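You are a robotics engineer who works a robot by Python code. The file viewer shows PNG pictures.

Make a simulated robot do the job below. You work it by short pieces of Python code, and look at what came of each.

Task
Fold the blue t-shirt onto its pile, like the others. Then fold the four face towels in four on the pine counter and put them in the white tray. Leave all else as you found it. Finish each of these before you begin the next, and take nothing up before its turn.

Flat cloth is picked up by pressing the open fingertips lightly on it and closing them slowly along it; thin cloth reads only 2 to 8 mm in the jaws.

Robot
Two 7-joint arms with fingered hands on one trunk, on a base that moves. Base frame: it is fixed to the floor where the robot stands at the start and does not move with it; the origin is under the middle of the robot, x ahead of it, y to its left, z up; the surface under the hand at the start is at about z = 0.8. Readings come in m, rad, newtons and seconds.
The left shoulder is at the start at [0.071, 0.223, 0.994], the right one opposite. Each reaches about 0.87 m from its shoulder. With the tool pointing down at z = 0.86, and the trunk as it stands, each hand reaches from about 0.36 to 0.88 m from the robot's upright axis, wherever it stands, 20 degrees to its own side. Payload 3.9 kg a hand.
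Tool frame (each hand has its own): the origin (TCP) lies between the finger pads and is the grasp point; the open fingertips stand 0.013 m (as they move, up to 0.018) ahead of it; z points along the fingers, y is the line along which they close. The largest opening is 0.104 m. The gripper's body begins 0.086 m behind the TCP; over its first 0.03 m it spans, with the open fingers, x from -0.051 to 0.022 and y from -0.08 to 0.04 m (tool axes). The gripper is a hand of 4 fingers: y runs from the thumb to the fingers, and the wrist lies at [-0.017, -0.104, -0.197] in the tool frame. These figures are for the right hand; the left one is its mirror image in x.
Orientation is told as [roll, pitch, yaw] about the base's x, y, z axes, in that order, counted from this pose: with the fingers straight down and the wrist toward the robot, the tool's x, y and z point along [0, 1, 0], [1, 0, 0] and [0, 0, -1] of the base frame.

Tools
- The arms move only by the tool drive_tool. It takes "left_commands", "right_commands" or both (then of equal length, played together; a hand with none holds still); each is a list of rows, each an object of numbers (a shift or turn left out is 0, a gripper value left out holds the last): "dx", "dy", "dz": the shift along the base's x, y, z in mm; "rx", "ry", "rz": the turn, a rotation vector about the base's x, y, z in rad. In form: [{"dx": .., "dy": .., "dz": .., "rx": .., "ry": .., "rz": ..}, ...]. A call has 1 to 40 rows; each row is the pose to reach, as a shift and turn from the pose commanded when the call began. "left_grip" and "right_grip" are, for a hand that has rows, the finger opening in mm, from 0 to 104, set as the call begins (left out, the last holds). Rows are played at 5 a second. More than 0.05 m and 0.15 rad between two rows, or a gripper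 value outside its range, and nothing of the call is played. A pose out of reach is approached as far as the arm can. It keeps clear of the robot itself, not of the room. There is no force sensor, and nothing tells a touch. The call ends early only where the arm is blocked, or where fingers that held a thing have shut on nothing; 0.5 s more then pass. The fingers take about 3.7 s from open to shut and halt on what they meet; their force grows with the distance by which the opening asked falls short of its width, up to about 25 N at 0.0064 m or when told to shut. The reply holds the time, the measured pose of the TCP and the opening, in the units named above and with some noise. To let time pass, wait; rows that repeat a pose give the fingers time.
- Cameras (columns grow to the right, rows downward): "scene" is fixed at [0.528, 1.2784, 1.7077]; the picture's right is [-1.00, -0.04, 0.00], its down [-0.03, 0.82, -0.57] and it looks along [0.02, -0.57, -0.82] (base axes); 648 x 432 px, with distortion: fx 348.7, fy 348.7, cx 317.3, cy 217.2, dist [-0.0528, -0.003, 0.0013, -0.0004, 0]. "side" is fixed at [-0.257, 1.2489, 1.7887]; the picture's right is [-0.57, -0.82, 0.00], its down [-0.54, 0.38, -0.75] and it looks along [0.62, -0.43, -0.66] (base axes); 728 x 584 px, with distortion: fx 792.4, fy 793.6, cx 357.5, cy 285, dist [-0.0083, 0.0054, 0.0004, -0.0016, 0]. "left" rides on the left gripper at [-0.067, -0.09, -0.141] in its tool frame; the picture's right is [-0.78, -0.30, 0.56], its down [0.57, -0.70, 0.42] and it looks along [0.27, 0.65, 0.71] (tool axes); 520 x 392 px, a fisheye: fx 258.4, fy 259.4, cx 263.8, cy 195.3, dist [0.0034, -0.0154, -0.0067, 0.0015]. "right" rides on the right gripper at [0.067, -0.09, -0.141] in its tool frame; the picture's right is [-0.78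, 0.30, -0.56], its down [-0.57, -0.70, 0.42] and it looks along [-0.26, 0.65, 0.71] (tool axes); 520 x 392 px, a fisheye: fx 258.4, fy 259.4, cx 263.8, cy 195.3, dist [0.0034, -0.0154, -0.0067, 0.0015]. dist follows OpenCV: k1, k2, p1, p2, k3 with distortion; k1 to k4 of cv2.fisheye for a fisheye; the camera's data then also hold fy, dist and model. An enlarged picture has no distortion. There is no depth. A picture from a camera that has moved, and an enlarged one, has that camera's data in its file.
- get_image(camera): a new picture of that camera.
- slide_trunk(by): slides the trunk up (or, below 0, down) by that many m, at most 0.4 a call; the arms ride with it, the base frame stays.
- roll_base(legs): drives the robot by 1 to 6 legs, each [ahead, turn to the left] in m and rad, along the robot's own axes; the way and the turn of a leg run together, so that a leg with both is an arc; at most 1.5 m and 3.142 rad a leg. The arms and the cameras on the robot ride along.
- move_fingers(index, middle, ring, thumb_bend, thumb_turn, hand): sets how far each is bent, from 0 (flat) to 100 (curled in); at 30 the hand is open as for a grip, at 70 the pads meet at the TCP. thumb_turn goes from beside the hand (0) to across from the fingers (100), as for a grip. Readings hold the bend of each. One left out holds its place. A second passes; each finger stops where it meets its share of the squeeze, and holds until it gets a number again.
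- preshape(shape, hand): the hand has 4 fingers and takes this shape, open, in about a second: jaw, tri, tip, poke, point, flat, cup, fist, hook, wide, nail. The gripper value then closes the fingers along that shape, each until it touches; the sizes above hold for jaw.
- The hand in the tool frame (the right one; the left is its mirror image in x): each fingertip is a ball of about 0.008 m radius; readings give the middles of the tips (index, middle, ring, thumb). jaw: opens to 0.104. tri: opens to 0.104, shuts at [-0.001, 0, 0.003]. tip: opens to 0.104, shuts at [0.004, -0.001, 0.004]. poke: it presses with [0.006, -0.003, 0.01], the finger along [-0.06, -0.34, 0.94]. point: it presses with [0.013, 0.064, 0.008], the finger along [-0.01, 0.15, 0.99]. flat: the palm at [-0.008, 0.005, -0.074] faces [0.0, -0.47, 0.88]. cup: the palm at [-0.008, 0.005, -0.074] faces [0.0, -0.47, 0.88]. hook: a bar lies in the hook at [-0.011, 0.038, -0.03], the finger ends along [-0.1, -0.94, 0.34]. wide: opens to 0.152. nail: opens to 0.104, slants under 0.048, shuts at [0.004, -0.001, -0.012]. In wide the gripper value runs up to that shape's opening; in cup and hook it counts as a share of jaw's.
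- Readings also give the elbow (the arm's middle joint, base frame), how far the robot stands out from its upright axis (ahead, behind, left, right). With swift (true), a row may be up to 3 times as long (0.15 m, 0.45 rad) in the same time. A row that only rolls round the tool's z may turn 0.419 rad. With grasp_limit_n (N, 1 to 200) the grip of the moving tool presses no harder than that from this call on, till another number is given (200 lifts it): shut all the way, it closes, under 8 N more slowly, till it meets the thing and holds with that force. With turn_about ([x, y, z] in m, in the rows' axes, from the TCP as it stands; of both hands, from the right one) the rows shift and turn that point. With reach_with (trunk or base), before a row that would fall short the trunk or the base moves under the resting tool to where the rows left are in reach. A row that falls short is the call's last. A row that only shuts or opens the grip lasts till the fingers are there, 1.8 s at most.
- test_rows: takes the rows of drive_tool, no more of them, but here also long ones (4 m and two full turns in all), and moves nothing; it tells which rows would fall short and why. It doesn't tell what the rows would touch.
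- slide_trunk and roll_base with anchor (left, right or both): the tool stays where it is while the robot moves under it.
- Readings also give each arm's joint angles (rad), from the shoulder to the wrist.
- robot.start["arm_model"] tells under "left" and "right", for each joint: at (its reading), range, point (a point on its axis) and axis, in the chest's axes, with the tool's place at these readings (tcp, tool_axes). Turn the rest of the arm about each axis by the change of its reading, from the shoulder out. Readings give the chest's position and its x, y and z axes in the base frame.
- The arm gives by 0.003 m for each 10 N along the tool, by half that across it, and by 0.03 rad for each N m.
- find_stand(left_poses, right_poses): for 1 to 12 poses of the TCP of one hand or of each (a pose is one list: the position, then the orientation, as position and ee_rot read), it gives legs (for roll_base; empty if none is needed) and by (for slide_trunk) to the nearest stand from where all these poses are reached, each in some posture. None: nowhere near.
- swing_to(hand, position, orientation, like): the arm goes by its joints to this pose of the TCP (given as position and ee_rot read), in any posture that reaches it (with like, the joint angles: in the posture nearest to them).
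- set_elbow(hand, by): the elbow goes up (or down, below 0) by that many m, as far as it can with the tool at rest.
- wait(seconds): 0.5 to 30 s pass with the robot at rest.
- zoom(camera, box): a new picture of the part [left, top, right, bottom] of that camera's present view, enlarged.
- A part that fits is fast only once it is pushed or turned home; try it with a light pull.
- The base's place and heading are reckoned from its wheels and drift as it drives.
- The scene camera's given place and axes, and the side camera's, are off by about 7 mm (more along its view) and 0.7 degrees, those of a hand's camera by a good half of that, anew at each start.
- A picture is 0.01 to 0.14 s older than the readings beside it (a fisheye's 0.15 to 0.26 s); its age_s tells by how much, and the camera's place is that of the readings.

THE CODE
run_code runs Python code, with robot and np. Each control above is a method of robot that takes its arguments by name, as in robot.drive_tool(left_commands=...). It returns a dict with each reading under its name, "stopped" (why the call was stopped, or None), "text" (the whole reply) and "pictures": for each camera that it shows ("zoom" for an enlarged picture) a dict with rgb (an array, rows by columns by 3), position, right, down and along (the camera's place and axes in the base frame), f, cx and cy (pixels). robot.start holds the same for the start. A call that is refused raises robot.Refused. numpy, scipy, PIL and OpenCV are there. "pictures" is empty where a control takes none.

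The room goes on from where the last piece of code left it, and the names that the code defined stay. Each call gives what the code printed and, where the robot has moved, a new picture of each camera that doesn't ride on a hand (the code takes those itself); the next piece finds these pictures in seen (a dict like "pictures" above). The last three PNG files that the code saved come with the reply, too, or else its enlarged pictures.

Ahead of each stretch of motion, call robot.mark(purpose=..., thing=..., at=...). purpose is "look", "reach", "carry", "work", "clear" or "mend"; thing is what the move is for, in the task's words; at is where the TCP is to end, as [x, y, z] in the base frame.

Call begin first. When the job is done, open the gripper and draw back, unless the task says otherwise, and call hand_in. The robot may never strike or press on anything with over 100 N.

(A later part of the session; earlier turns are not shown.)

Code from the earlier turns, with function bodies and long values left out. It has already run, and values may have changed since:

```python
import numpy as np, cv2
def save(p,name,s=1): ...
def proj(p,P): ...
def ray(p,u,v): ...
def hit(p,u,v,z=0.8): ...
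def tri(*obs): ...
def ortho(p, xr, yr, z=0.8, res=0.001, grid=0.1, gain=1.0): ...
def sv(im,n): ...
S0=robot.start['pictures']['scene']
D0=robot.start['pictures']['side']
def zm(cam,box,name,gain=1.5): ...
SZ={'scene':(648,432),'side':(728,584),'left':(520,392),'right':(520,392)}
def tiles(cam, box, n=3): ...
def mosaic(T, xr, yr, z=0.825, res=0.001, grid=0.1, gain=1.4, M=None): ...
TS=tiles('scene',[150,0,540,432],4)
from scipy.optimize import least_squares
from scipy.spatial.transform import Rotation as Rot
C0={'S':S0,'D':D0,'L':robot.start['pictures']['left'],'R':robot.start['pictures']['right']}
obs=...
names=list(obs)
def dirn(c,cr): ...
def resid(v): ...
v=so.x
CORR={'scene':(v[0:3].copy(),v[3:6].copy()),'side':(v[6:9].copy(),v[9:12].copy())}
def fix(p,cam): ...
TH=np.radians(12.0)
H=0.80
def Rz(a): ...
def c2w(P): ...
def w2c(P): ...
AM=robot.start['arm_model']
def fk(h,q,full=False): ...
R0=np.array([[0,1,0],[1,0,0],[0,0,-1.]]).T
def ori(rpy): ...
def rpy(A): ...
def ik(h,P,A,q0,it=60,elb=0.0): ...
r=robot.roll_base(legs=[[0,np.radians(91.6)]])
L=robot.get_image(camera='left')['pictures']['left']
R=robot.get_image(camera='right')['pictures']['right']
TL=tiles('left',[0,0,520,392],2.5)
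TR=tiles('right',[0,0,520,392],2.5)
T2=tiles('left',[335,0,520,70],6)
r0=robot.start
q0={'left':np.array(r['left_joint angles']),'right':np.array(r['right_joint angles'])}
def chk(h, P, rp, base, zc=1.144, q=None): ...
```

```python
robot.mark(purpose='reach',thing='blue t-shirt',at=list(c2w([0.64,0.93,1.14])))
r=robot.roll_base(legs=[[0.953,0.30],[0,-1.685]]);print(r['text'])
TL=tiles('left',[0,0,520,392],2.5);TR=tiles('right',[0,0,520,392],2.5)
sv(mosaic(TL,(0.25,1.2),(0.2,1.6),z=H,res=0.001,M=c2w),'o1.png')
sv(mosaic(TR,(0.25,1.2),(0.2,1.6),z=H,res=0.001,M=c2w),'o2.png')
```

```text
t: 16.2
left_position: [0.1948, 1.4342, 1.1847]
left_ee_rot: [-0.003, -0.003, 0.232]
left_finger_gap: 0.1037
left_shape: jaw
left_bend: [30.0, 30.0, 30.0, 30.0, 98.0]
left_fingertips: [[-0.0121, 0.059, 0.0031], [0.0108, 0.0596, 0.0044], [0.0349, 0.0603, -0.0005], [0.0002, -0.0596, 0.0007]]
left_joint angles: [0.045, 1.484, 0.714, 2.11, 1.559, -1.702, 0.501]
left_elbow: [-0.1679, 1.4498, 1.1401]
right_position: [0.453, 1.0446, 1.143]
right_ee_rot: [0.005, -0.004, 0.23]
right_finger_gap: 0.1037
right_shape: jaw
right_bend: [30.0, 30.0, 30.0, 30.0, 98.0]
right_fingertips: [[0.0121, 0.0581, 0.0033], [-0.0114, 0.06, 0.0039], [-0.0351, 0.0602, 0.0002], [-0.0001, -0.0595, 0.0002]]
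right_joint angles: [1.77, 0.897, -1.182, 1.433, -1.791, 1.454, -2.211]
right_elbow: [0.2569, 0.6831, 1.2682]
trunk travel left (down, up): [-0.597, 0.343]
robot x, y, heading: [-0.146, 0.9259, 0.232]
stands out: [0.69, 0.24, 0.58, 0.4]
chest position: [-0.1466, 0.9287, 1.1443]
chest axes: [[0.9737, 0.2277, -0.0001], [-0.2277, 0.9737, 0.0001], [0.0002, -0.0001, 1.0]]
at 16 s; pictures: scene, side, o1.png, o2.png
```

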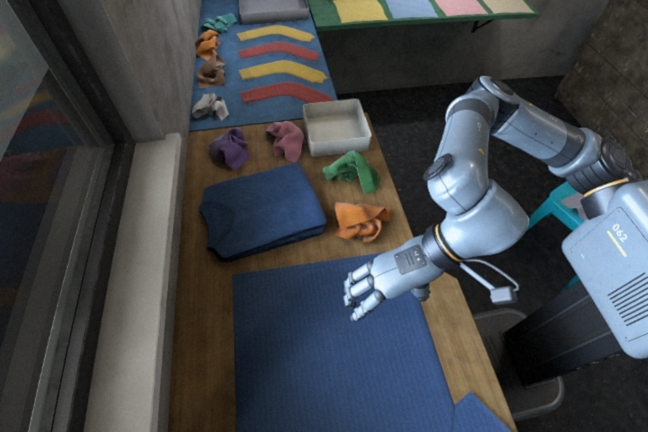

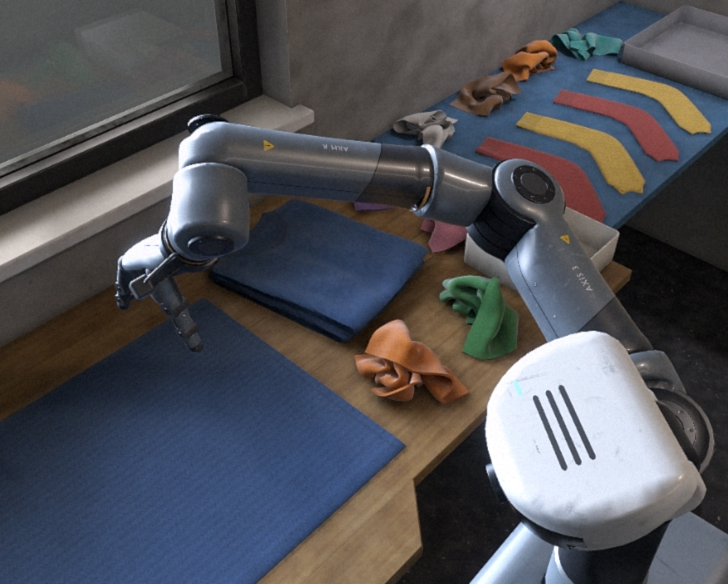

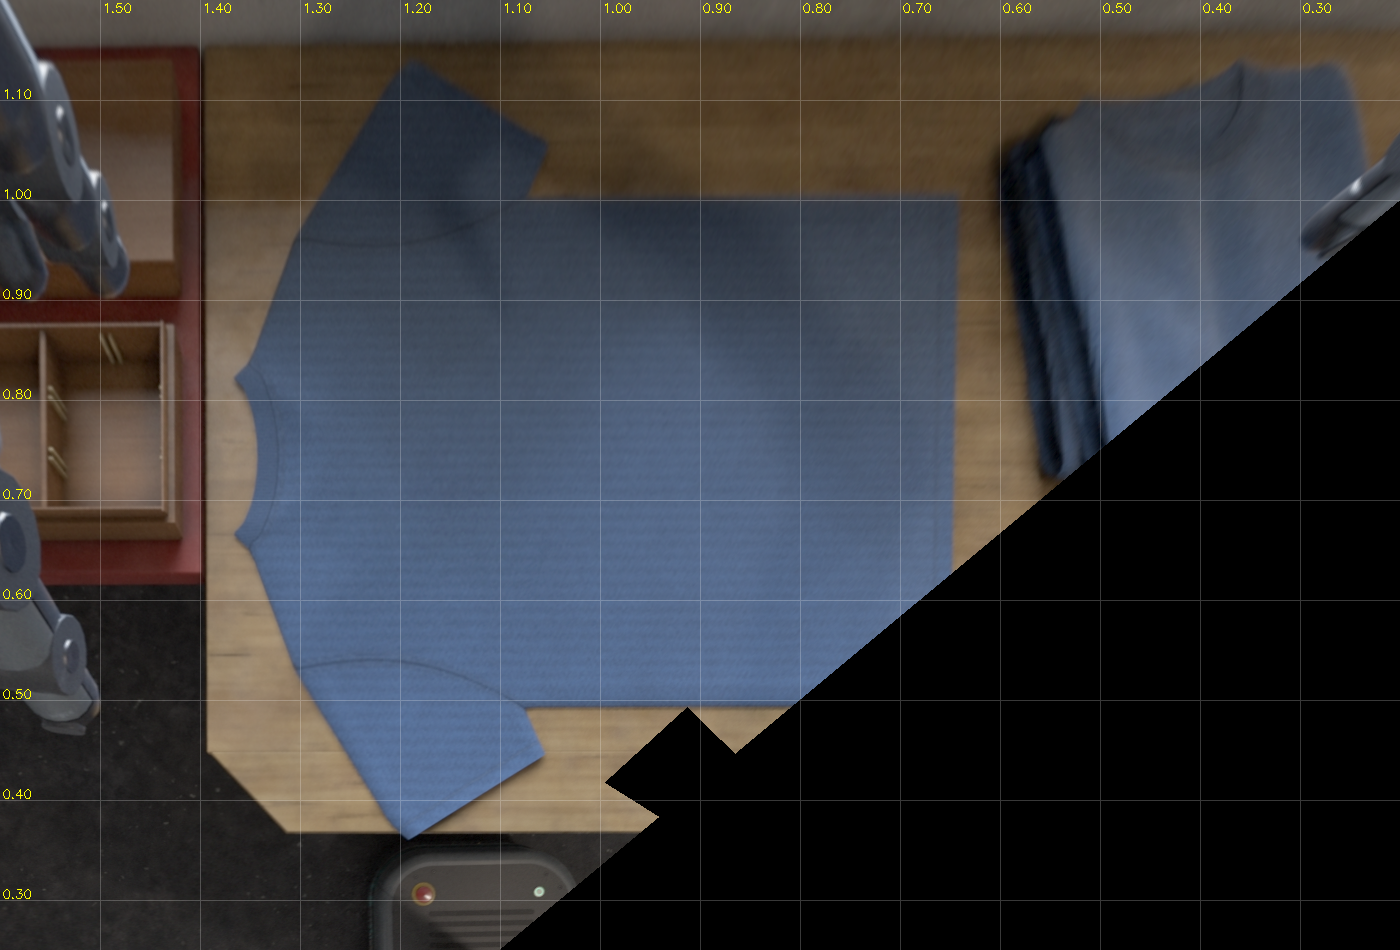

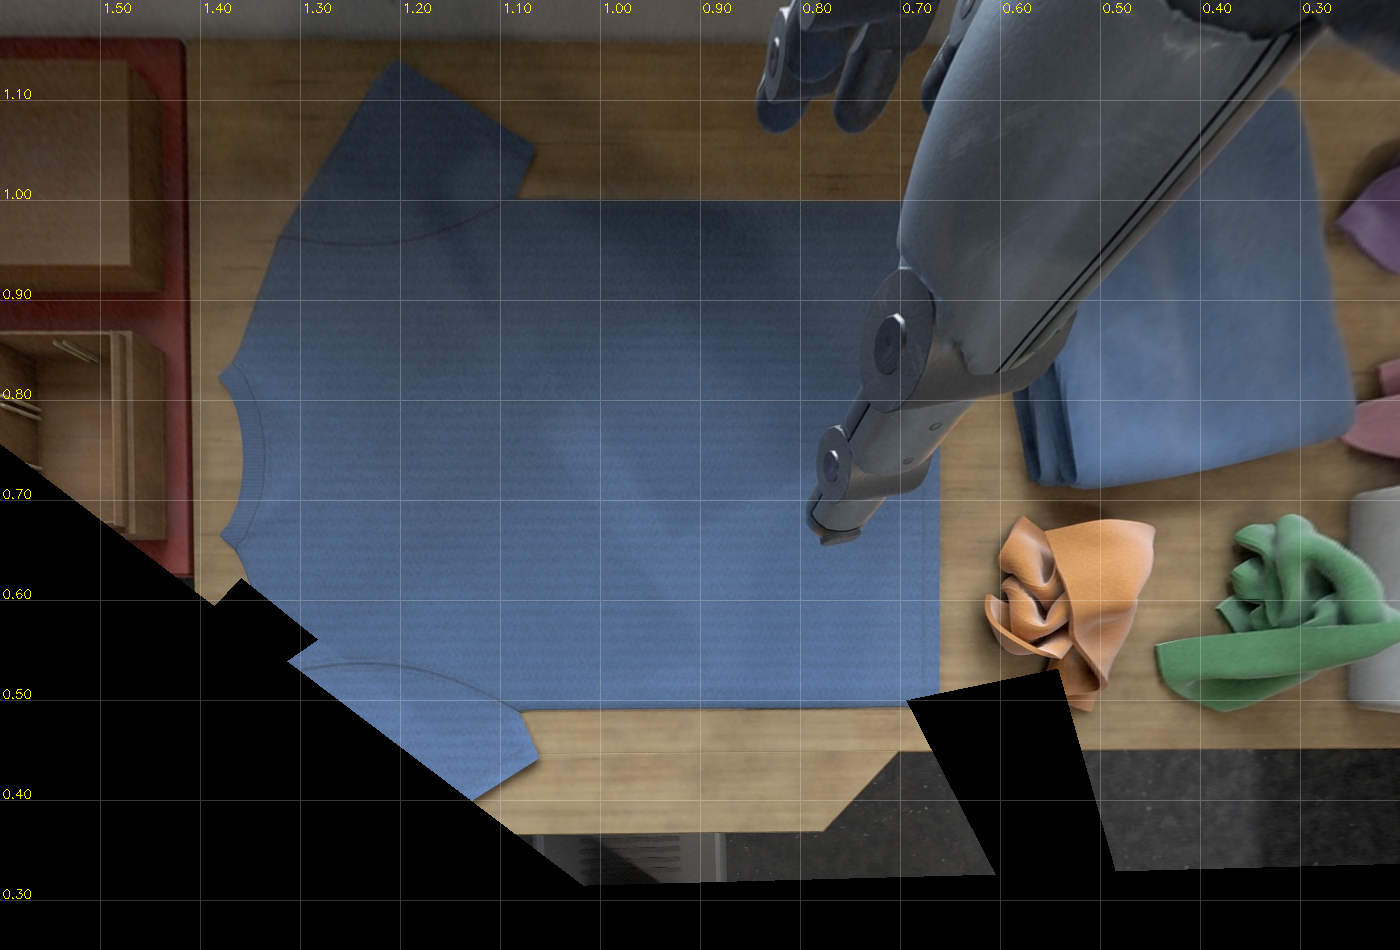

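```python
def pose(r,h):return np.array(r[h+'_position']),ori(r[h+'_ee_rot'])
def tips(r,h):
    P,A=pose(r,h);return P+np.array(r[h+'_fingertips'])@A.T
r2=r;TL2,TR2=TL,TR
za=fix(robot.zoom(camera='scene',box=[330,250,440,324])['pictures']['zoom'],'scene')
zb=fix(robot.zoom(camera='side',box=[100,250,230,360])['pictures']['zoom'],'side')
def draw(p,P,col=(255,0,0),gain=1.6,im=None):
    if im is None: im=(255*(p['rgb']/255.)**(1/gain)).astype(np.uint8)
    for u in proj(p,P).reshape(-1,2): cv2.drawMarker(im,(int(round(u[0])),int(round(u[1]))),col,cv2.MARKER_CROSS,10,1)
    return im
tp=tips(r,'right')-c2w([0.026,-0.009,0])
sv(draw(za,tp),'a.png');sv(draw(zb,tp),'b.png')
print(proj(za,tp),proj(zb,tp))
zl=robot.zoom(camera='left',box=[180,130,360,360])['pictures']['zoom'];zr=robot.zoom(camera='right',box=[160,130,340,360])['pictures']['zoom']
print(zl['rgb'].shape,proj(zl,tips(r,'left')),proj(zr,tips(r,'right')))
sv(np.hstack([draw(zl,tips(r,'left'),gain=2),draw(zr,tips(r,'right'),gain=2)]),'c.png')
```

```text
[[172.031  378.4405]
 [145.3245 302.0595]
 [126.2649 221.6295]
 [556.6505 261.2903]] [[175.6765 287.7601]
 [255.1345 236.2433]
 [334.644  175.2272]
 [545.8422 496.6974]]
(520, 520, 3) [[227.1743 104.9911]
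 [189.4006 135.2552]
 [142.8006 159.6932]
 [303.6018 406.0298]] [[309.9609 104.4113]
 [350.2861 132.8772]
 [393.9792 158.7416]
 [233.425  402.1193]]
at 16 s; pictures: a.png, b.png, c.png
```

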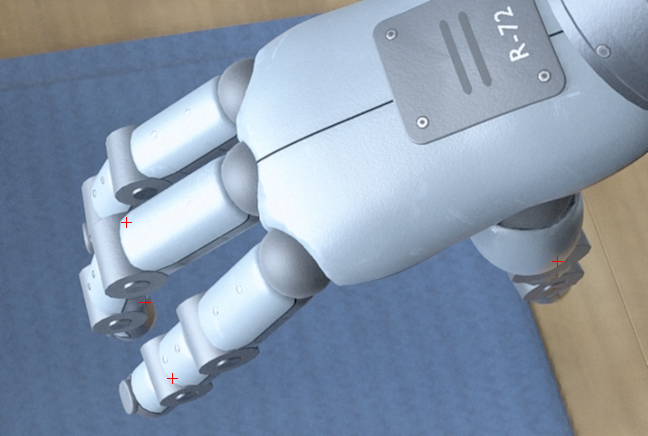

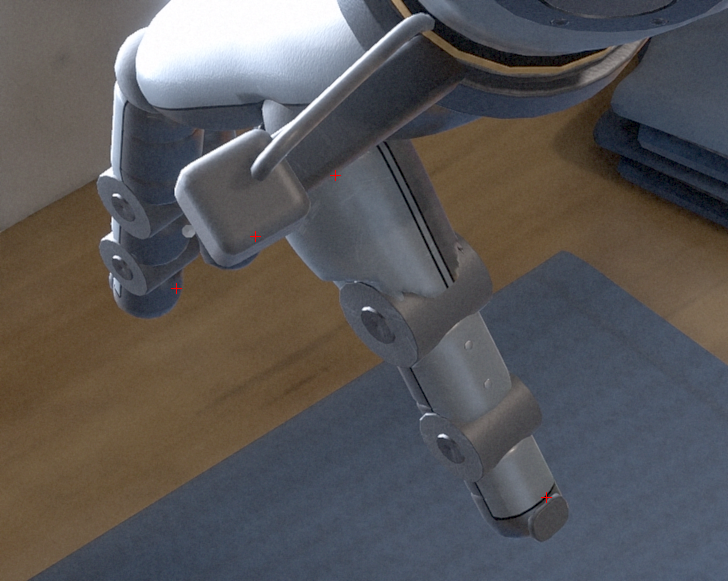

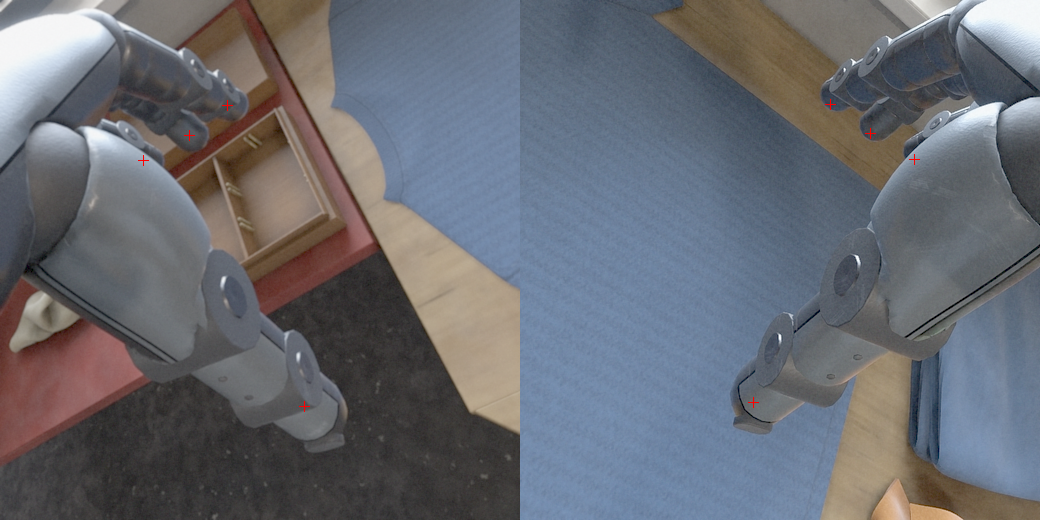

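```python
# observations: (camkey, set, origin, direction, point name)
OB=[]
for n in names:
    for c,cr in obs[n].items(): OB.append((c,0,C0[c]['position'],dirn(c,cr),n))
set2={'L':dict(hemF=(958,194),pit=(525,707),slv=(544,756),tipN=(409,839),neckN=(234,535),neckF=(234,378),tipF=(413,59),slvF=(547,145),pitF=(529,197),shF=(297,238)),
'R':dict(pit=(521,711),slv=(539,758),neckN=(219,535),neckF=(217,377),tipF=(397,59),slvF=(534,150),pitF=(519,198),shF=(279,236),n1=(899,751),n2=(823,831),pA=(1336,224))}
for c,T in (('L',TL2),('R',TR2)):
    for n,cr in set2[c].items():
        d=c2w([1.2-cr[1]/1000,1.6-cr[0]/1000,0.8])-T[0]['position'];OB.append((c,1,T[0]['position'],d/np.linalg.norm(d),n))
tR=tips(r2,'right');tL=tips(r2,'left')
KN={'Ri':tR[0],'Rm':tR[1],'Rt':tR[3],'Li':tL[0],'Lm':tL[1],'Lt':tL[3]}
def unfix(p,cam,u,v_):
    d=ray(p,u,v_);return Rot.from_rotvec(CORR[cam][1]).inv().apply(d)
for n,uv in(('Ri',(143,393)),('Rt',(540,280))):OB.append(('S',0,S0['position'],unfix(za,'scene',*uv),n))
for n,uv in(('Ri',(148,292)),('Rt',(520,508))):OB.append(('D',0,D0['position'],unfix(zb,'side',*uv),n))
for n,uv in(('Li',(231,103)),('Lm',(190,134)),('Lt',(322,417))):OB.append(('L',1,zl['position'],ray(zl,*uv),n))
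for n,uv in(('Ri',(316,98)),('Rm',(357,126)),('Rt',(233,402))):OB.append(('R',1,zr['position'],ray(zr,*uv),n))
nm2=names+['neckN','neckF','tipF','slvF','pitF','shF','tipN']
flat2={'hemN':.003,'hemF':.003,'pit':.003,'slv':.003,'n1':0,'n2':0,'cc':0,'neckN':.003,'neckF':.003,'tipF':.003,'slvF':.003,'pitF':.003,'shF':.003,'tipN':.002}
TA={('L',0):pose(r0,'left')[1],('R',0):pose(r0,'right')[1],('L',1):pose(r2,'left')[1],('R',1):pose(r2,'right')[1]}
piv=np.array([-0.146,0.926,0])
def resid2(v):
    res=[]
    for i,c in enumerate('SDLR'):
        sp,sr=(0.006,0.008) if c in 'SD' else (0.003,0.005)
        res+=list(v[6*i:6*i+3]/sp)+list(v[6*i+3:6*i+6]/sr)
    h=v[24];od=v[25:28];arm={'L':v[28:31],'R':v[31:34]};res+=list(v[28:34]/0.002)
    P=dict(zip(nm2,v[34:].reshape(-1,3)));Ro=Rz(od[2]);f=lambda p:Ro@(p-piv)+piv+[od[0],od[1],0]
    for n in KN:P[n]=f(KN[n]+TA[(n[0],1)]@arm[n[0]])
    for c,s,o,d,n in OB:
        i='SDLR'.index(c);t,rv=v[6*i:6*i+3],v[6*i+3:6*i+6]
        if c in'LR': t=TA[(c,s)]@(t+arm[c]);rv=TA[(c,s)]@rv
        o=o+t;d=Rot.from_rotvec(rv).apply(d)
        if s==1:o=f(o);d=Ro@d
        q=P[n]-o;res+=list((q-d*(q@d))/0.0013)
    for n in flat2:res.append((P[n][2]-h-flat2[n])/0.001)
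    res+=list((P['thumb']-[0.3883,0.4153,1.0342]-TA[('L',0)]@arm['L'])/0.001)
    return np.array(res)
ex=[c2w([1.2-set2['L'][n][1]/1000-0.026,1.6-set2['L'][n][0]/1000+.009,0.8]) for n in nm2[len(names):]]
v0=np.r_[v[:12],np.zeros(12),0.8,-0.027,0.003,0,np.zeros(6),v[25:],np.ravel(ex)]
so=least_squares(resid2,v0,loss='soft_l1',f_scale=2);w=so.x
print(so.cost,w[:24].reshape(4,6),'h',w[24],'odom',w[25:28],'arm',w[28:34])
PT={n:w2c(X) for n,X in zip(nm2,w[34:].reshape(-1,3))}
for n in PT:print(n,PT[n])
```

```text
67.54223289397044 [[ 0.0035 -0.0127 -0.0052  0.0072 -0.0087  0.0136]
 [-0.0009  0.0031  0.0047 -0.0052  0.0061  0.0004]
 [ 0.0002  0.0037 -0.0027  0.0146  0.0083 -0.0004]
 [ 0.0025 -0.0006  0.002   0.0107 -0.0121  0.0047]] h 0.800786673910039 odom [-0.0247  0.0026  0.0003] arm [-0.0019 -0.0013 -0.0019  0.0028  0.001   0.0018]
hemN [0.4645 0.6714 0.8038]
hemF [0.9614 0.6704 0.8039]
pit [0.4626 1.0854 0.8038]
slv [0.4153 1.0675 0.8041]
n1 [0.4187 0.708  0.8004]
n2 [0.3395 0.7856 0.8004]
r1 [ 0.902  -0.0897  0.8082]
r2 [ 0.916  -0.1655  0.807 ]
y1 [ 0.8999 -0.2539  0.8091]
y2 [ 0.9181 -0.3306  0.8081]
cc [0.4192 0.0435 0.8001]
y3 [ 0.5615 -0.1724  0.8045]
y4 [ 0.5303 -0.2045  0.8036]
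pA [0.9408 0.2758 0.8055]
pB [0.8892 0.2114 0.808 ]
oc [0.4575 0.5179 0.8074]
r3 [ 0.5312 -0.0321  0.8035]
es [0.1703 0.0864 0.2549]
led [ 0.1216 -0.1458  0.249 ]
tFL [0.6695 0.2535 0.8748]
tFR [0.6692 0.0471 0.8731]
tNL [0.4636 0.2566 0.8738]
tNR [0.4627 0.0474 0.8714]
thumb [0.4636 0.3243 1.0352]
pileNL [1.0307 0.5804 0.8173]
pileNR [1.0598 0.4331 0.8215]
neckN [0.6352 1.3766 0.8039]
neckF [0.7886 1.3764 0.804 ]
tipF [1.0954 1.2006 0.804 ]
slvF [1.0104 1.0693 0.8039]
pitF [0.9631 1.0849 0.8036]
shF [0.9241 1.3146 0.8042]
tipN [0.3319 1.201  0.8028]
at 16 s; pictures: none, as the robot has not moved
```

```python
from scipy.spatial.transform import Slerp
CORR={'scene':(w[0:3].copy(),w[3:6].copy()),'side':(w[6:9].copy(),w[9:12].copy())}
ARM={'left':w[28:31].copy(),'right':w[31:34].copy()}
HC={}
for h,c,i in(('left','L',2),('right','R',3)):
    p=C0[c];Cm=np.array([p['right'],p['down'],p['along']]).T;A=TA[(c,0)]
    HC[h]=(Cm.T@A@(w[6*i:6*i+3]+ARM[h]),Cm.T@A@w[6*i+3:6*i+6])
# odom -> counter frame: X_c = OR @ X_o + OT
OR=Rz(-TH)@Rz(w[27]);OT=Rz(-TH)@(piv-Rz(w[27])@piv+np.array([w[25],w[26],0]))
def o2c(P):return np.asarray(P,float)@OR.T+OT
def c2o(P):return (np.asarray(P,float)-OT)@OR
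def cam(p,name):
    q=dict(p)
    if name in CORR:
        t,rv=CORR[name];Rm=Rz(-TH)@Rot.from_rotvec(rv).as_matrix();q['position']=w2c(p['position']+t)
    else:
        Cm=np.array([p['right'],p['down'],p['along']]).T;t,rv=HC[name]
        Rm=OR@Rot.from_rotvec(Cm@rv).as_matrix();q['position']=o2c(p['position']+Cm@t)
    for k in('right','down','along'):q[k]=Rm@p[k]
    q['cam']=name;return q
def pic(name):return cam(robot.get_image(camera=name)['pictures'][name],name)
def zoomc(name,box):return cam(robot.zoom(camera=name,box=[int(b) for b in box])['pictures']['zoom'],name)
def region(name,ur,vr,z=0.8,n=None):
    p=pic(name);U,V=np.meshgrid(np.linspace(*ur,25),np.linspace(*vr,25));uv=proj(p,np.stack([U,V,np.full_like(U,z)],-1)).reshape(-1,2)
    W_,H_=SZ[name];ok=(uv[:,0]>-20)&(uv[:,0]<W_+20)&(uv[:,1]>-20)&(uv[:,1]<H_+20)
    if not ok.any():return []
    uv=uv[ok];n=n or {'scene':4,'side':2.2}.get(name,2.5)
    return [cam(t,name) for t in tiles(name,[*uv.min(0),*uv.max(0)],n)]
def top(name,ur,vr,fn=None,z=0.803,res=0.001,n=None,grid=0.1,gain=1.4):
    T=region(name,ur,vr,z,n);im=mosaic(T,ur,vr,z=z,res=res,grid=grid,gain=gain)
    if fn:sv(im,fn)
    return im,T
ST={'r':r}
def cpose(h,r=None):
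    r=r or ST['r'];P,A=pose(r,h);return o2c(P)+OR@A@ARM[h]*[1,1,0],OR@A
def ctips(h,r=None):
    r=r or ST['r'];P,A=cpose(h,r);return P+np.array(r[h+'_fingertips'])@A.T
def chest(r=None):
    r=r or ST['r'];return o2c(r['chest position']),OR@np.array(r['chest axes']).T
def O(yaw=0,pitch=0,roll=0):
    # degrees; pitch>0 leans the wrist toward the wall (about V), roll>0 leans it to the right (about U); applied after the yaw
    return Rot.from_euler('zyx',[yaw,pitch,roll],degrees=True).as_matrix()@R0
def sim(h,wps,q=None,ch=None,verbose=True,start=None):
    cp,cA=ch or chest();q=np.array(ST['r'][h+'_joint angles']) if q is None else q
    if start is None:
        p,a=fk(h,q);P0,A0=cp+cA@p,cA@a
    else:P0,A0=start
    out=[]
    for P,A in wps:
        P=np.array(P,float);n=int(max(np.linalg.norm(P-P0)/0.04,np.linalg.norm(Rot.from_matrix(A@A0.T).as_rotvec())/0.15))+1
        rv=Rot.from_matrix(A@A0.T).as_rotvec();m1=m2=0
        for s in np.linspace(0,1,n+1)[1:]:
            q,e1,e2,pts=ik(h,cA.T@(P0+(P-P0)*s-cp),cA.T@Rot.from_rotvec(rv*s).as_matrix()@A0,q,it=25);m1=max(m1,e1);m2=max(m2,e2)
        if verbose:print('  ',h,P,'err %.3f %.2f'%(m1,m2),np.round(q,2),'elbow',np.round(cp+cA@pts[3],2))
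        P0,A0=P,A;out.append((m1,m2))
    return q,out
print(chest())
for y in(90,60,0,-90):
    print(y);sim('right',[((0.482,0.72,0.9),O(y)),((0.482,0.72,0.81),O(y)),((0.66,0.72,0.82),O(y)),((0.66,0.72,0.82),O(y,25))])
for y in(0,-30,-60):
    print(y);sim('left',[((0.39,1.18,0.9),O(y)),((0.39,1.18,0.81),O(y)),((0.57,1.18,0.95),O(y)),((0.75,1.18,0.82),O(y))])
```

```text
(array([0.0261, 0.9466, 1.1443]), array([[ 0.9998, -0.0206,  0.0002],
       [ 0.0206,  0.9998, -0.0001],
       [-0.0001,  0.0001,  1.    ]]))
90
   right [0.482 0.72  0.9  ] err 0.088 0.40 [ 2.02  1.1  -2.54  1.68 -2.83 -0.82 -2.05] elbow [0.33 0.57 1.3 ]
   right [0.482 0.72  0.81 ] err 0.062 0.18 [ 1.88  1.06 -2.54  1.71 -2.83 -0.64 -2.18] elbow [0.34 0.57 1.27]
   right [0.66 0.72 0.82] err 0.029 0.10 [ 1.74  0.68 -2.54  0.91 -2.83 -1.09 -1.91] elbow [0.4  0.66 1.21]
   right [0.66 0.72 0.82] err 0.032 0.02 [ 1.37  0.38 -2.51  0.06 -2.83 -1.77 -1.52] elbow [0.4  0.71 1.08]
60
   right [0.482 0.72  0.9  ] err 0.056 0.24 [ 2.14  1.53 -2.54  2.2  -1.81  0.25 -2.97] elbow [0.23 0.49 1.29]
   right [0.482 0.72  0.81 ] err 0.049 0.22 [ 1.94  1.27 -2.54  1.97 -2.83 -0.19 -1.89] elbow [0.3  0.53 1.28]
   right [0.66 0.72 0.82] err 0.018 0.06 [ 1.87  0.83 -2.54  1.27 -2.82 -0.6  -1.57] elbow [0.38 0.63 1.26]
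   right [0.66 0.72 0.82] err 0.008 0.08 [ 1.52  0.51 -2.54  0.42 -2.83 -1.35 -1.17] elbow [0.41 0.68 1.14]
0
   right [0.482 0.72  0.9  ] err 0.000 0.00 [ 1.25  1.77 -1.4   2.33 -2.09  0.9  -2.01] elbow [0.18 0.45 1.23]
   right [0.482 0.72  0.81 ] err 0.000 0.00 [ 1.06  1.6  -1.43  2.25 -2.41  0.85 -1.81] elbow [0.22 0.46 1.19]
   right [0.66 0.72 0.82] err 0.000 0.00 [ 1.19  1.23 -1.41  1.56 -2.06  0.76 -2.26] elbow [0.31 0.51 1.15]
   right [0.66 0.72 0.82] err 0.000 0.00 [ 1.25  1.   -1.43  1.1  -1.55  1.1  -2.75] elbow [0.35 0.56 1.14]
-90
   right [0.482 0.72  0.9  ] err 0.000 0.00 [ 1.62  1.19 -1.71  1.94 -1.74  1.77 -0.51] elbow [0.33 0.54 1.23]
   right [0.482 0.72  0.81 ] err 0.000 0.00 [ 1.49  1.06 -1.8   1.84 -1.84  1.63 -0.43] elbow [0.35 0.56 1.19]
   right [0.66 0.72 0.82] err 0.000 0.00 [ 1.5   0.73 -1.77  1.05 -1.78  1.56 -0.9 ] elbow [0.4  0.64 1.17]
   right [0.66 0.72 0.82] err 0.001 0.00 [ 1.41  0.23 -1.75  0.06 -1.73  1.81 -1.63] elbow [0.4  0.77 1.1 ]
0
   left [0.39 1.18 0.9 ] err 0.070 0.11 [-1.12  2.07  0.73  2.48  0.76 -0.78  1.48] elbow [0.15 1.43 1.25]
   left [0.39 1.18 0.81] err 0.055 0.03 [-1.12  2.29  0.26  2.48 -0.07 -0.77  2.19] elbow [0.19 1.41 1.26]
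   left [0.57 1.18 0.95] err 0.054 0.12 [-0.73  2.47  0.51  2.2   1.08 -0.55  1.52] elbow [0.21 1.36 1.33]
   left [0.75 1.18 0.82] err 0.138 0.11 [-1.12  2.54  0.63  1.84  0.75 -0.3   1.69] elbow [0.25 1.36 1.28]
-30
   left [0.39 1.18 0.9 ] err 0.046 0.09 [-1.12  1.9   0.71  2.48  1.12 -0.49  0.58] elbow [0.1  1.45 1.23]
   left [0.39 1.18 0.81] err 0.033 0.04 [-1.1   2.07  0.25  2.39 -0.14 -0.31  1.64] elbow [0.14 1.44 1.24]
   left [0.57 1.18 0.95] err 0.000 0.00 [-0.69  2.54  0.26  1.89 -0.16  0.25  2.28] elbow [0.21 1.35 1.33]
   left [0.75 1.18 0.82] err 0.223 0.38 [-1.12  2.54  1.01  1.71  1.57 -0.19  0.38] elbow [0.25 1.35 1.29]
-60
   left [0.39 1.18 0.9 ] err 0.008 0.02 [-1.12  1.81  0.89  2.48  1.86 -0.61 -0.43] elbow [0.08 1.45 1.23]
   left [0.39 1.18 0.81] err 0.003 0.01 [-1.05  2.1   0.43  2.43  1.47 -0.18 -0.19] elbow [0.15 1.43 1.25]
   left [0.57 1.18 0.95] err 0.000 0.00 [-1.09  2.4   0.99  1.79  2.5  -0.66 -0.78] elbow [0.23 1.38 1.29]
   left [0.75 1.18 0.82] err 0.153 0.22 [-1.12  2.54  0.84  1.71  2.55 -0.33 -0.88] elbow [0.25 1.36 1.28]
at 16 s; pictures: none, as the robot has not moved
```

```python
CMD={h:pose(r,h) for h in('left','right')}   # commanded pose, odometry frame
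def t2o(h,P,A):
    return c2o(np.asarray(P,float)-A@ARM[h]*[1,1,0]),OR.T@A
def row(h,P,A):
    Po,Ao=t2o(h,P,A);d=(Po-CMD[h][0])*1000;rv=Rot.from_matrix(Ao@CMD[h][1].T).as_rotvec()
    return dict(dx=float(d[0]),dy=float(d[1]),dz=float(d[2]),rx=float(rv[0]),ry=float(rv[1]),rz=float(rv[2]))
def test(h,wps):
    try:t=robot.test_rows(**{h+'_commands':[row(h,P,A) for P,A in wps]})
    except robot.Refused as e:print('refused',e);return
    print(h,t['text']);return t
for y in(90,60,0,-90):
    print(y);t=test('right',[((0.482,0.72,0.9),O(y)),((0.482,0.72,0.81),O(y)),((0.66,0.72,0.82),O(y)),((0.66,0.72,0.82),O(y,25))])
for y in(0,-30,-60):
    print(y);t=test('left',[((0.39,1.18,0.9),O(y)),((0.39,1.18,0.81),O(y)),((0.57,1.18,0.95),O(y)),((0.75,1.18,0.82),O(y))])
print(t.keys())
```

```text
90
right right hand would fall short: row 1, 2, 3, 4 (row 1: joint 7 at its end (1 is at the shoulder); short by 0.202 m and 0.873 rad; no clear posture reaches the last pose from here; it does with the base 0.1 m ahead and 0.0 to the left; it does with the tool turned by [0.105, -0.506, 0.0] rad about the base axes; with reach_with the robot looks for a place from which the rows are in reach)
right fingertips at the last pose, as now bent (base frame): [[0.5, 0.893, 0.822], [0.52, 0.899, 0.812], [0.543, 0.904, 0.805], [0.536, 0.779, 0.819]]
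60
right right hand would fall short: row 1, 2, 3, 4 (row 1: joint 7 at its end (1 is at the shoulder); short by 0.139 m and 0.401 rad; another posture of the arm reaches the last pose; with reach_with the robot looks for a place from which the rows are in reach)
right fingertips at the last pose, as now bent (base frame): [[0.527, 0.896, 0.809], [0.547, 0.889, 0.8], [0.57, 0.882, 0.795], [0.507, 0.78, 0.832]]
0
right every row is in reach
right fingertips at the last pose, as now bent (base frame): [[0.57, 0.858, 0.792], [0.575, 0.836, 0.791], [0.582, 0.813, 0.795], [0.467, 0.824, 0.845]]
-90
right every row is in reach
right fingertips at the last pose, as now bent (base frame): [[0.54, 0.783, 0.812], [0.52, 0.778, 0.821], [0.5, 0.774, 0.835], [0.506, 0.898, 0.819]]
0
left left hand would fall short: row 1, 2, 3, 4 (row 1: joint 4 at its end (1 is at the shoulder); short by 0.209 m and 0.017 rad; another posture of the arm reaches the last pose; with reach_with the robot looks for a place from which the rows are in reach)
left fingertips at the last pose, as now bent (base frame): [[0.574, 1.31, 0.817], [0.57, 1.333, 0.816], [0.565, 1.356, 0.82], [0.455, 1.297, 0.819]]
-30
left left hand would fall short: row 1, 2, 3, 4 (row 1: joint 4 at its end (1 is at the shoulder); short by 0.183 m and 0.279 rad; another posture of the arm reaches the last pose; with reach_with the robot looks for a place from which the rows are in reach)
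left fingertips at the last pose, as now bent (base frame): [[0.567, 1.279, 0.817], [0.575, 1.301, 0.816], [0.583, 1.323, 0.82], [0.458, 1.327, 0.819]]
-60
left left hand would fall short: row 4 (row 4: joint 1, 2 at its end (1 is at the shoulder); short by 0.182 m and 0.0 rad; another posture of the arm reaches the last pose; with reach_with the robot looks for a place from which the rows are in reach)
left fingertips at the last pose, as now bent (base frame): [[0.546, 1.256, 0.817], [0.563, 1.27, 0.816], [0.581, 1.286, 0.82], [0.475, 1.352, 0.819]]
dict_keys(['stopped', 'text', 'left hand would fall short', 'left fingertips at the last pose, as now bent (base frame)', 'pictures'])
at 16 s; pictures: scene, side
```

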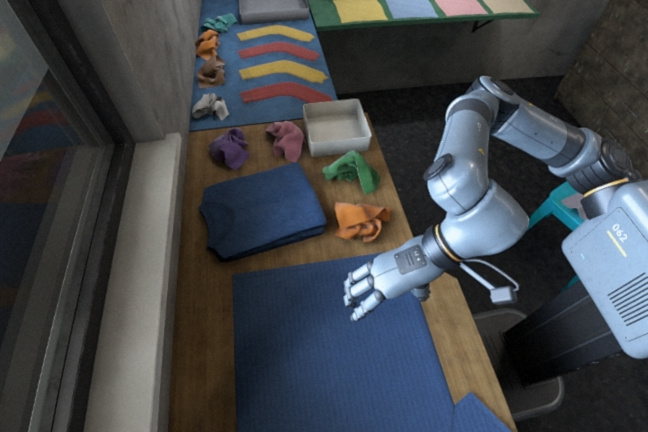

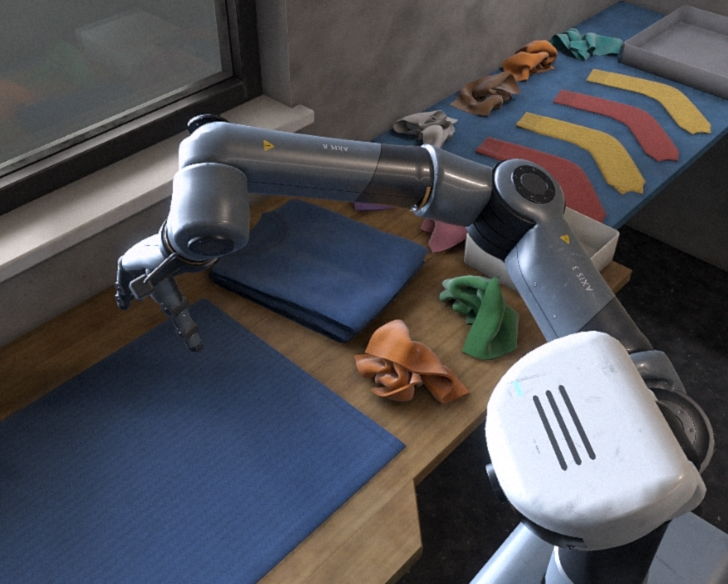

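```python
def rotm(a,t):
    K=np.array([[0,-a[2],a[1]],[a[2],0,-a[0]],[-a[1],a[0],0]]);t=np.asarray(t)[...,None,None]
    return np.eye(3)+np.sin(t)*K+(1-np.cos(t))*(K@K)
AX={h:np.array(AM[h]['axis'])/np.linalg.norm(AM[h]['axis'],axis=1)[:,None] for h in AM};PP={h:np.array(AM[h]['point']) for h in AM};AT={h:np.array(AM[h]['at']) for h in AM};RG=np.array(AM['left']['range'])
def fkv(h,Q):
    N=len(Q);Rm=np.tile(np.eye(3),(N,1,1));t=np.zeros((N,3));pts=[];axs=[]
    for i in range(7):
        a=AX[h][i];p=PP[h][i];pts.append(Rm@p+t);axs.append(Rm@a)
        Ri=rotm(a,Q[:,i]-AT[h][i]);t=t+np.einsum('nij,nj->ni',Rm,p-Ri@p);Rm=Rm@Ri
    return Rm@np.array(AM[h]['tcp'])+t,Rm@np.array(AM[h]['tool_axes']).T,np.stack(pts,1),np.stack(axs,1)
def sols(h,P,A,ch=None,N=300,seed=0,branch=None):
    cp,cA=ch or chest();P=cA.T@(np.array(P,float)-cp);A=cA.T@A
    Q=np.random.RandomState(seed).uniform(RG[:,0],RG[:,1],(N,7))
    for k in range(45):
        p,a,pts,axs=fkv(h,Q)
        e=np.c_[P-p,0.3*Rot.from_matrix(A@a.transpose(0,2,1)).as_rotvec()]
        J=np.concatenate([np.cross(axs,p[:,None]-pts),0.3*axs],2).transpose(0,2,1)
        dq=np.einsum('nij,ni->nj',J,np.linalg.solve(J@J.transpose(0,2,1)+3e-4*np.eye(6),e[...,None])[...,0])
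        dq*=np.minimum(1,0.5/np.abs(dq).max(1))[:,None];Q=np.clip(Q+dq,RG[:,0],RG[:,1])
    ok=np.linalg.norm(e,axis=1)<1.5e-3
    if branch: ok&=Q[:,5]*branch>-0.05
    Q=Q[ok];E=pts[ok,3]@cA.T+cp;mg=np.minimum(Q-RG[:,0],RG[:,1]-Q).min(1) if len(Q) else np.zeros(0)
    return Q,E,mg
def fam(h,P,A,ch=None,branch=-1):
    Q,E,mg=sols(h,P,A,ch,branch=branch);print(h,P,len(Q))
    for lo in np.arange(-2.6,2.6,0.45):
        m=np.where((Q[:,2]>=lo)&(Q[:,2]<lo+0.45))[0]
        if len(m):i=m[np.argmax(mg[m])];print('    ',np.round(Q[i],2),np.round(E[i],2),'margin %.2f'%mg[i])
fam('right',(0.482,0.72,0.81),O(90));fam('right',(0.66,0.72,0.82),O(90,20))
fam('left',(0.39,1.18,0.81),O(0));fam('left',(0.39,1.18,0.81),O(-30));fam('left',(0.75,1.18,0.82),O(0))
```

```text
right (0.482, 0.72, 0.81) 57
     [ 1.82  1.38 -2.27  1.96  2.66 -0.6  -1.53] [0.28 0.51 1.26] margin 0.20
     [ 1.52  1.5  -1.92  2.02  2.37 -0.67 -1.32] [0.26 0.48 1.22] margin 0.49
     [ 1.32  1.53 -1.69  2.04  2.26 -0.72 -1.24] [0.25 0.47 1.2 ] margin 0.47
     [ 0.91  1.53 -1.23  2.05  2.09 -0.82 -1.14] [0.23 0.46 1.16] margin 0.46
     [ 0.3   1.29 -0.5   2.05  1.78 -1.12 -1.  ] [0.19 0.46 1.06] margin 0.46
     [ 0.11  0.85 -0.15  2.04  1.46 -1.52 -0.98] [0.16 0.51 0.95] margin 0.48
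     [ 0.13  0.3   0.11  2.02  1.05 -1.97 -1.12] [0.17 0.64 0.88] margin 0.04
     [ 1.7  -0.4   2.2   1.7  -1.09 -1.83 -2.59] [0.35 0.9  1.13] margin 0.00
     [ 1.84 -0.27  2.42  1.68 -1.26 -1.68 -2.65] [0.37 0.89 1.17] margin 0.13
right (0.66, 0.72, 0.82) 0
left (0.39, 1.18, 0.81) 35
     [-0.92  2.45  0.07  2.51 -0.13 -0.74  2.41] [0.22 1.38 1.29] margin 0.00
     [-1.01  2.34  0.15  2.51 -0.08 -0.77  2.27] [0.2  1.4  1.27] margin 0.00
     [ 2.91  2.25  2.38  2.51 -0.06 -0.93  1.48] [0.08 1.45 1.14] margin 0.00
left (0.39, 1.18, 0.81) 62
     [ 1.39  1.86 -2.34  2.5  -0.08 -0.38  1.38] [0.13 1.45 1.22] margin 0.01
     [-0.84  2.29  0.01  2.32 -0.66 -0.25  2.36] [0.18 1.41 1.28] margin 0.20
     [-1.03  2.09  0.19  2.39 -0.2  -0.3   1.72] [0.14 1.43 1.25] margin 0.12
     [ 2.87  2.06  2.48  2.45  0.14 -0.44  1.04] [0.09 1.45 1.19] margin 0.06
left (0.75, 1.18, 0.82) 102
     [ 1.64  0.87 -2.19  1.41  1.09 -0.41  1.38] [0.37 1.3  1.2 ] margin 0.37
     [ 1.38  0.95 -1.77  1.41  1.01 -0.62  1.16] [0.35 1.33 1.15] margin 0.79
     [ 1.07  0.91 -1.29  1.39  0.87 -0.83  0.95] [0.33 1.34 1.09] margin 1.13
     [ 1.03  0.89 -1.21  1.38  0.84 -0.86  0.92] [0.33 1.34 1.08] margin 1.13
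     [ 0.8   0.7  -0.78  1.34  0.64 -1.04  0.69] [0.32 1.31 1.01] margin 0.97
     [ 0.68  0.39 -0.35  1.27  0.34 -1.18  0.4 ] [0.31 1.25 0.95] margin 0.79
     [ 0.71  0.01  0.14  1.19 -0.05 -1.22  0.06] [0.31 1.15 0.94] margin 0.41
     [ 0.85 -0.23  0.56  1.14 -0.35 -1.17 -0.18] [0.32 1.09 0.97] margin 0.18
     [ 1.07 -0.36  1.01  1.1  -0.62 -1.08 -0.37] [0.33 1.05 1.01] margin 0.04
     [ 1.54 -0.36  1.87  1.05 -1.06 -0.84 -0.62] [0.36 1.03 1.1 ] margin 0.04
     [ 1.69 -0.28  2.2   1.02 -1.27 -0.72 -0.69] [0.37 1.03 1.14] margin 0.12
     [ 1.76 -0.22  2.36  1.02 -1.39 -0.65 -0.71] [0.37 1.04 1.16] margin 0.18
at 16 s; pictures: none, as the robot has not moved
```

```python
cp,cA=chest();ch=(cp+[0,0,0.10],cA)
fam('right',(0.482,0.72,0.81),O(80),ch);fam('right',(0.66,0.72,0.82),O(80),ch)
fam('left',(0.39,1.18,0.81),O(0),ch);fam('left',(0.39,1.18,0.88),O(0),ch);fam('left',(0.75,1.18,0.82),O(0),ch)
fam('right',(0.482,0.72,0.88),O(80),ch)
```

```text
right (0.482, 0.72, 0.81) 98
     [ 1.51  1.23 -2.18  1.82  2.75 -0.37 -1.61] [0.32 0.52 1.3 ] margin 0.11
     [ 1.22  1.36 -1.84  1.91  2.25 -0.42 -1.23] [0.28 0.49 1.27] margin 0.60
     [ 1.02  1.39 -1.61  1.93  2.06 -0.49 -1.11] [0.26 0.47 1.24] margin 0.58
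     [ 0.57  1.34 -1.09  1.94  1.79 -0.67 -0.98] [0.22 0.46 1.19] margin 0.57
     [ 0.05  0.88 -0.35  1.91  1.36 -1.18 -0.98] [0.15 0.51 1.05] margin 0.60
     [-0.    0.63 -0.18  1.9   1.19 -1.39 -1.04] [0.13 0.56 1.01] margin 0.61
     [ 0.03  0.14  0.12  1.86  0.79 -1.76 -1.27] [0.14 0.68 0.96] margin 0.25
     [ 0.28 -0.35  0.56  1.79  0.23 -1.98 -1.68] [0.2  0.82 0.98] margin 0.03
     [ 1.56 -0.33  2.33  1.58 -0.97 -1.59 -2.55] [0.36 0.87 1.2 ] margin 0.08
     [ 1.66 -0.2   2.51  1.56 -1.12 -1.48 -2.62] [0.38 0.86 1.23] margin 0.05
right (0.66, 0.72, 0.82) 103
     [ 1.52  0.59 -2.51  0.76 -2.75 -0.94 -1.89] [0.4  0.66 1.24] margin 0.06
     [ 1.29  0.84 -1.78  0.97  2.65 -0.85 -1.54] [0.37 0.59 1.22] margin 0.21
     [ 1.04  0.88 -1.3   1.06  2.17 -0.94 -1.33] [0.35 0.57 1.18] margin 0.70
     [ 0.89  0.83 -1.    1.08  1.9  -1.04 -1.26] [0.33 0.57 1.14] margin 0.96
     [ 0.74  0.71 -0.66  1.09  1.59 -1.2  -1.22] [0.32 0.58 1.1 ] margin 0.81
     [ 0.65  0.55 -0.35  1.07  1.3  -1.36 -1.25] [0.31 0.61 1.07] margin 0.65
     [ 0.67  0.22  0.17  1.01  0.78 -1.59 -1.4 ] [0.32 0.69 1.04] margin 0.42
     [ 0.79  0.03  0.59  0.93  0.35 -1.67 -1.59] [0.33 0.74 1.06] margin 0.34
     [ 1.14 -0.08  1.43  0.77 -0.41 -1.59 -1.89] [0.37 0.78 1.12] margin 0.32
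     [ 1.31 -0.03  1.87  0.7  -0.8  -1.49 -1.99] [0.39 0.77 1.16] margin 0.37
     [ 1.36  0.01  2.05  0.68 -0.96 -1.44 -2.02] [0.39 0.77 1.17] margin 0.41
     [ 1.44  0.09  2.37  0.65 -1.26 -1.35 -2.06] [0.4  0.76 1.19] margin 0.19
left (0.39, 1.18, 0.81) 100
     [ 1.09  1.43 -2.24  2.3  -0.32 -0.91  2.16] [0.22 1.44 1.25] margin 0.22
     [ 1.    1.45 -2.15  2.3  -0.32 -0.91  2.11] [0.21 1.44 1.24] margin 0.21
     [ 0.54  1.48 -1.65  2.32 -0.26 -0.9   1.88] [0.17 1.45 1.21] margin 0.20
     [-0.2   1.23 -0.85  2.31 -0.16 -0.92  1.37] [0.06 1.43 1.13] margin 0.21
     [-0.6   0.27 -0.35  2.29 -0.11 -1.03  0.3 ] [-0.06  1.22  1.  ] margin 0.22
     [-0.64 -0.16 -0.25  2.28 -0.14 -1.06 -0.12] [-0.05  1.1   1.  ] margin 0.23
     [ 2.89  2.57  2.28  2.19 -0.25 -0.83  1.4 ] [0.06 1.42 1.15] margin 0.00
left (0.39, 1.18, 0.88) 88
     [ 1.48  1.58 -2.54  2.49 -0.24 -0.89  2.09] [0.2  1.44 1.31] margin 0.02
     [-0.52  0.63 -0.39  2.49 -0.02 -1.19  0.61] [-0.04  1.32  1.03] margin 0.02
     [-0.6  -0.32 -0.26  2.45 -0.22 -1.29 -0.26] [-0.02  1.06  1.  ] margin 0.06
     [-1.15  2.48  0.22  2.42 -0.19 -0.79  2.45] [0.24 1.38 1.37] margin 0.00
     [ 2.9   2.36  2.35  2.42 -0.12 -0.91  1.44] [0.07 1.44 1.21] margin 0.07
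     [ 2.83  2.41  2.41  2.43 -0.12 -0.92  1.38] [0.06 1.43 1.2 ] margin 0.09
left (0.75, 1.18, 0.82) 104
     [ 1.41  0.71 -2.21  1.15  0.88 -0.3   1.57] [0.38 1.28 1.23] margin 0.36
     [ 1.17  0.77 -1.72  1.16  0.86 -0.51  1.2 ] [0.36 1.31 1.18] margin 0.85
     [ 1.    0.75 -1.4   1.14  0.78 -0.63  1.01] [0.34 1.31 1.15] margin 1.11
     [ 0.88  0.69 -1.16  1.12  0.7  -0.72  0.88] [0.33 1.3  1.12] margin 1.09
     [ 0.73  0.53 -0.78  1.08  0.52 -0.84  0.64] [0.31 1.28 1.07] margin 0.94
     [ 0.64  0.27 -0.32  1.02  0.25 -0.93  0.35] [0.3  1.22 1.04] margin 0.67
     [ 0.67  0.01  0.13  0.95 -0.05 -0.95  0.07] [0.3  1.16 1.04] margin 0.41
     [ 0.79 -0.18  0.55  0.9  -0.32 -0.91 -0.14] [0.31 1.11 1.05] margin 0.22
     [ 1.04 -0.31  1.16  0.85 -0.66 -0.81 -0.38] [0.34 1.07 1.1 ] margin 0.10
     [ 1.32 -0.29  1.8   0.8  -1.02 -0.65 -0.56] [0.36 1.06 1.15] margin 0.11
     [ 1.49 -0.19  2.26  0.77 -1.34 -0.52 -0.65] [0.38 1.07 1.19] margin 0.21
     [ 1.53 -0.15  2.4   0.77 -1.45 -0.47 -0.66] [0.38 1.08 1.2 ] margin 0.16
right (0.482, 0.72, 0.88) 57
     [ 1.68  1.41 -2.2   2.01  2.52 -0.43 -1.34] [0.28 0.5  1.34] margin 0.35
     [ 1.5   1.48 -2.    2.04  2.31 -0.48 -1.18] [0.26 0.48 1.32] margin 0.47
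     [ 1.22  1.53 -1.68  2.07  2.12 -0.55 -1.05] [0.24 0.47 1.29] margin 0.44
     [ 0.61  1.48 -1.    2.08  1.87 -0.74 -0.91] [0.21 0.45 1.23] margin 0.43
     [ 0.3   1.34 -0.63  2.07  1.71 -0.91 -0.86] [0.18 0.45 1.18] margin 0.44
     [ 0.02  0.71 -0.11  2.05  1.27 -1.49 -0.91] [0.14 0.54 1.02] margin 0.47
     [ 0.06  0.23  0.11  2.02  0.92 -1.86 -1.09] [0.15 0.66 0.97] margin 0.15
     [ 1.7  -0.37  2.29  1.72 -1.02 -1.71 -2.52] [0.36 0.9  1.23] margin 0.03
     [ 1.79 -0.27  2.44  1.71 -1.14 -1.61 -2.57] [0.37 0.88 1.26] margin 0.13
at 16 s; pictures: none, as the robot has not moved
```

```python
def best(h,P,A,like,ch=None):
    Q,E,mg=sols(h,P,A,ch);i=np.argmin(np.abs(Q-like).sum(1));return Q[i]
def swingcheck(h,q1,ch=None,q0=None):
    cp,cA=ch or chest();q0=np.array(ST['r'][h+'_joint angles']) if q0 is None else q0
    s=np.linspace(0,1,9)[:,None];p,a,pts,axs=fkv(h,q0+(q1-q0)*s)
    for i in range(9):print('   tcp',np.round(cp+cA@p[i],2),'z',np.round((cA@a[i])[:,2],1),'wrist',np.round(cp+cA@pts[i,5],2),'elb',np.round(cp+cA@pts[i,3],2))
qR=best('right',(0.482,0.712,0.87),O(80),[1.1,1.5,-1.6,2.05,2.08,-0.55,-1.05],ch);print(qR);swingcheck('right',qR,ch)
qL=best('left',(0.40,1.18,0.86),O(0),[0.5,1.48,-1.6,2.35,-0.25,-0.9,1.85],ch);print(qL);swingcheck('left',qL,ch)
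```

```text
[ 1.1011  1.5235 -1.5753  2.0469  2.0944 -0.5729 -1.0675]
   tcp [0.64 0.94 1.24] z [ 0.  0. -1.] wrist [0.53 0.92 1.44] elb [0.37 0.62 1.37]
   tcp [0.57 1.   1.23] z [-0.3  0.5 -0.8] wrist [0.53 0.89 1.42] elb [0.36 0.6  1.35]
   tcp [0.54 1.04 1.28] z [-0.5  0.8 -0.4] wrist [0.54 0.85 1.4 ] elb [0.35 0.57 1.33]
   tcp [0.57 1.03 1.33] z [-0.3  0.9  0.2] wrist [0.56 0.81 1.37] elb [0.34 0.55 1.32]
   tcp [0.66 0.97 1.34] z [0.2 0.8 0.5] wrist [0.58 0.76 1.33] elb [0.32 0.53 1.3 ]
   tcp [0.74 0.88 1.26] z [0.8 0.5 0.4] wrist [0.59 0.72 1.27] elb [0.31 0.51 1.29]
   tcp [0.74 0.78 1.11] z [ 1.   0.1 -0.2] wrist [0.57 0.67 1.2 ] elb [0.28 0.49 1.28]
   tcp [0.65 0.72 0.96] z [ 0.7 -0.1 -0.7] wrist [0.54 0.63 1.13] elb [0.26 0.48 1.28]
   tcp [0.48 0.71 0.87] z [-0.  0. -1.] wrist [0.48 0.61 1.07] elb [0.24 0.46 1.28]
[ 0.59    1.5913 -1.593   2.4554 -0.1256 -0.9164  1.7966]
   tcp [0.46 1.37 1.28] z [ 0. -0. -1.] wrist [0.36 1.39 1.48] elb [0.11 1.46 1.24]
   tcp [0.51 1.36 1.23] z [-0.  0. -1.] wrist [0.4  1.35 1.43] elb [0.13 1.46 1.24]
   tcp [0.54 1.35 1.17] z [-0.   0.1 -1. ] wrist [0.43 1.32 1.37] elb [0.14 1.46 1.24]
   tcp [0.55 1.34 1.12] z [ 0.   0.2 -1. ] wrist [0.45 1.29 1.31] elb [0.14 1.46 1.24]
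   tcp [0.56 1.31 1.06] z [ 0.   0.2 -1. ] wrist [0.44 1.26 1.24] elb [0.15 1.46 1.24]
   tcp [0.54 1.29 1.  ] z [ 0.1  0.2 -1. ] wrist [0.42 1.24 1.18] elb [0.16 1.46 1.24]
   tcp [0.51 1.25 0.95] z [ 0.1  0.2 -1. ] wrist [0.39 1.22 1.13] elb [0.16 1.46 1.24]
   tcp [0.47 1.22 0.9 ] z [ 0.1  0.1 -1. ] wrist [0.35 1.21 1.09] elb [0.16 1.46 1.24]
   tcp [0.4  1.18 0.86] z [-0.  0. -1.] wrist [0.3  1.2  1.06] elb [0.16 1.46 1.24]
at 16 s; pictures: none, as the robot has not moved
```

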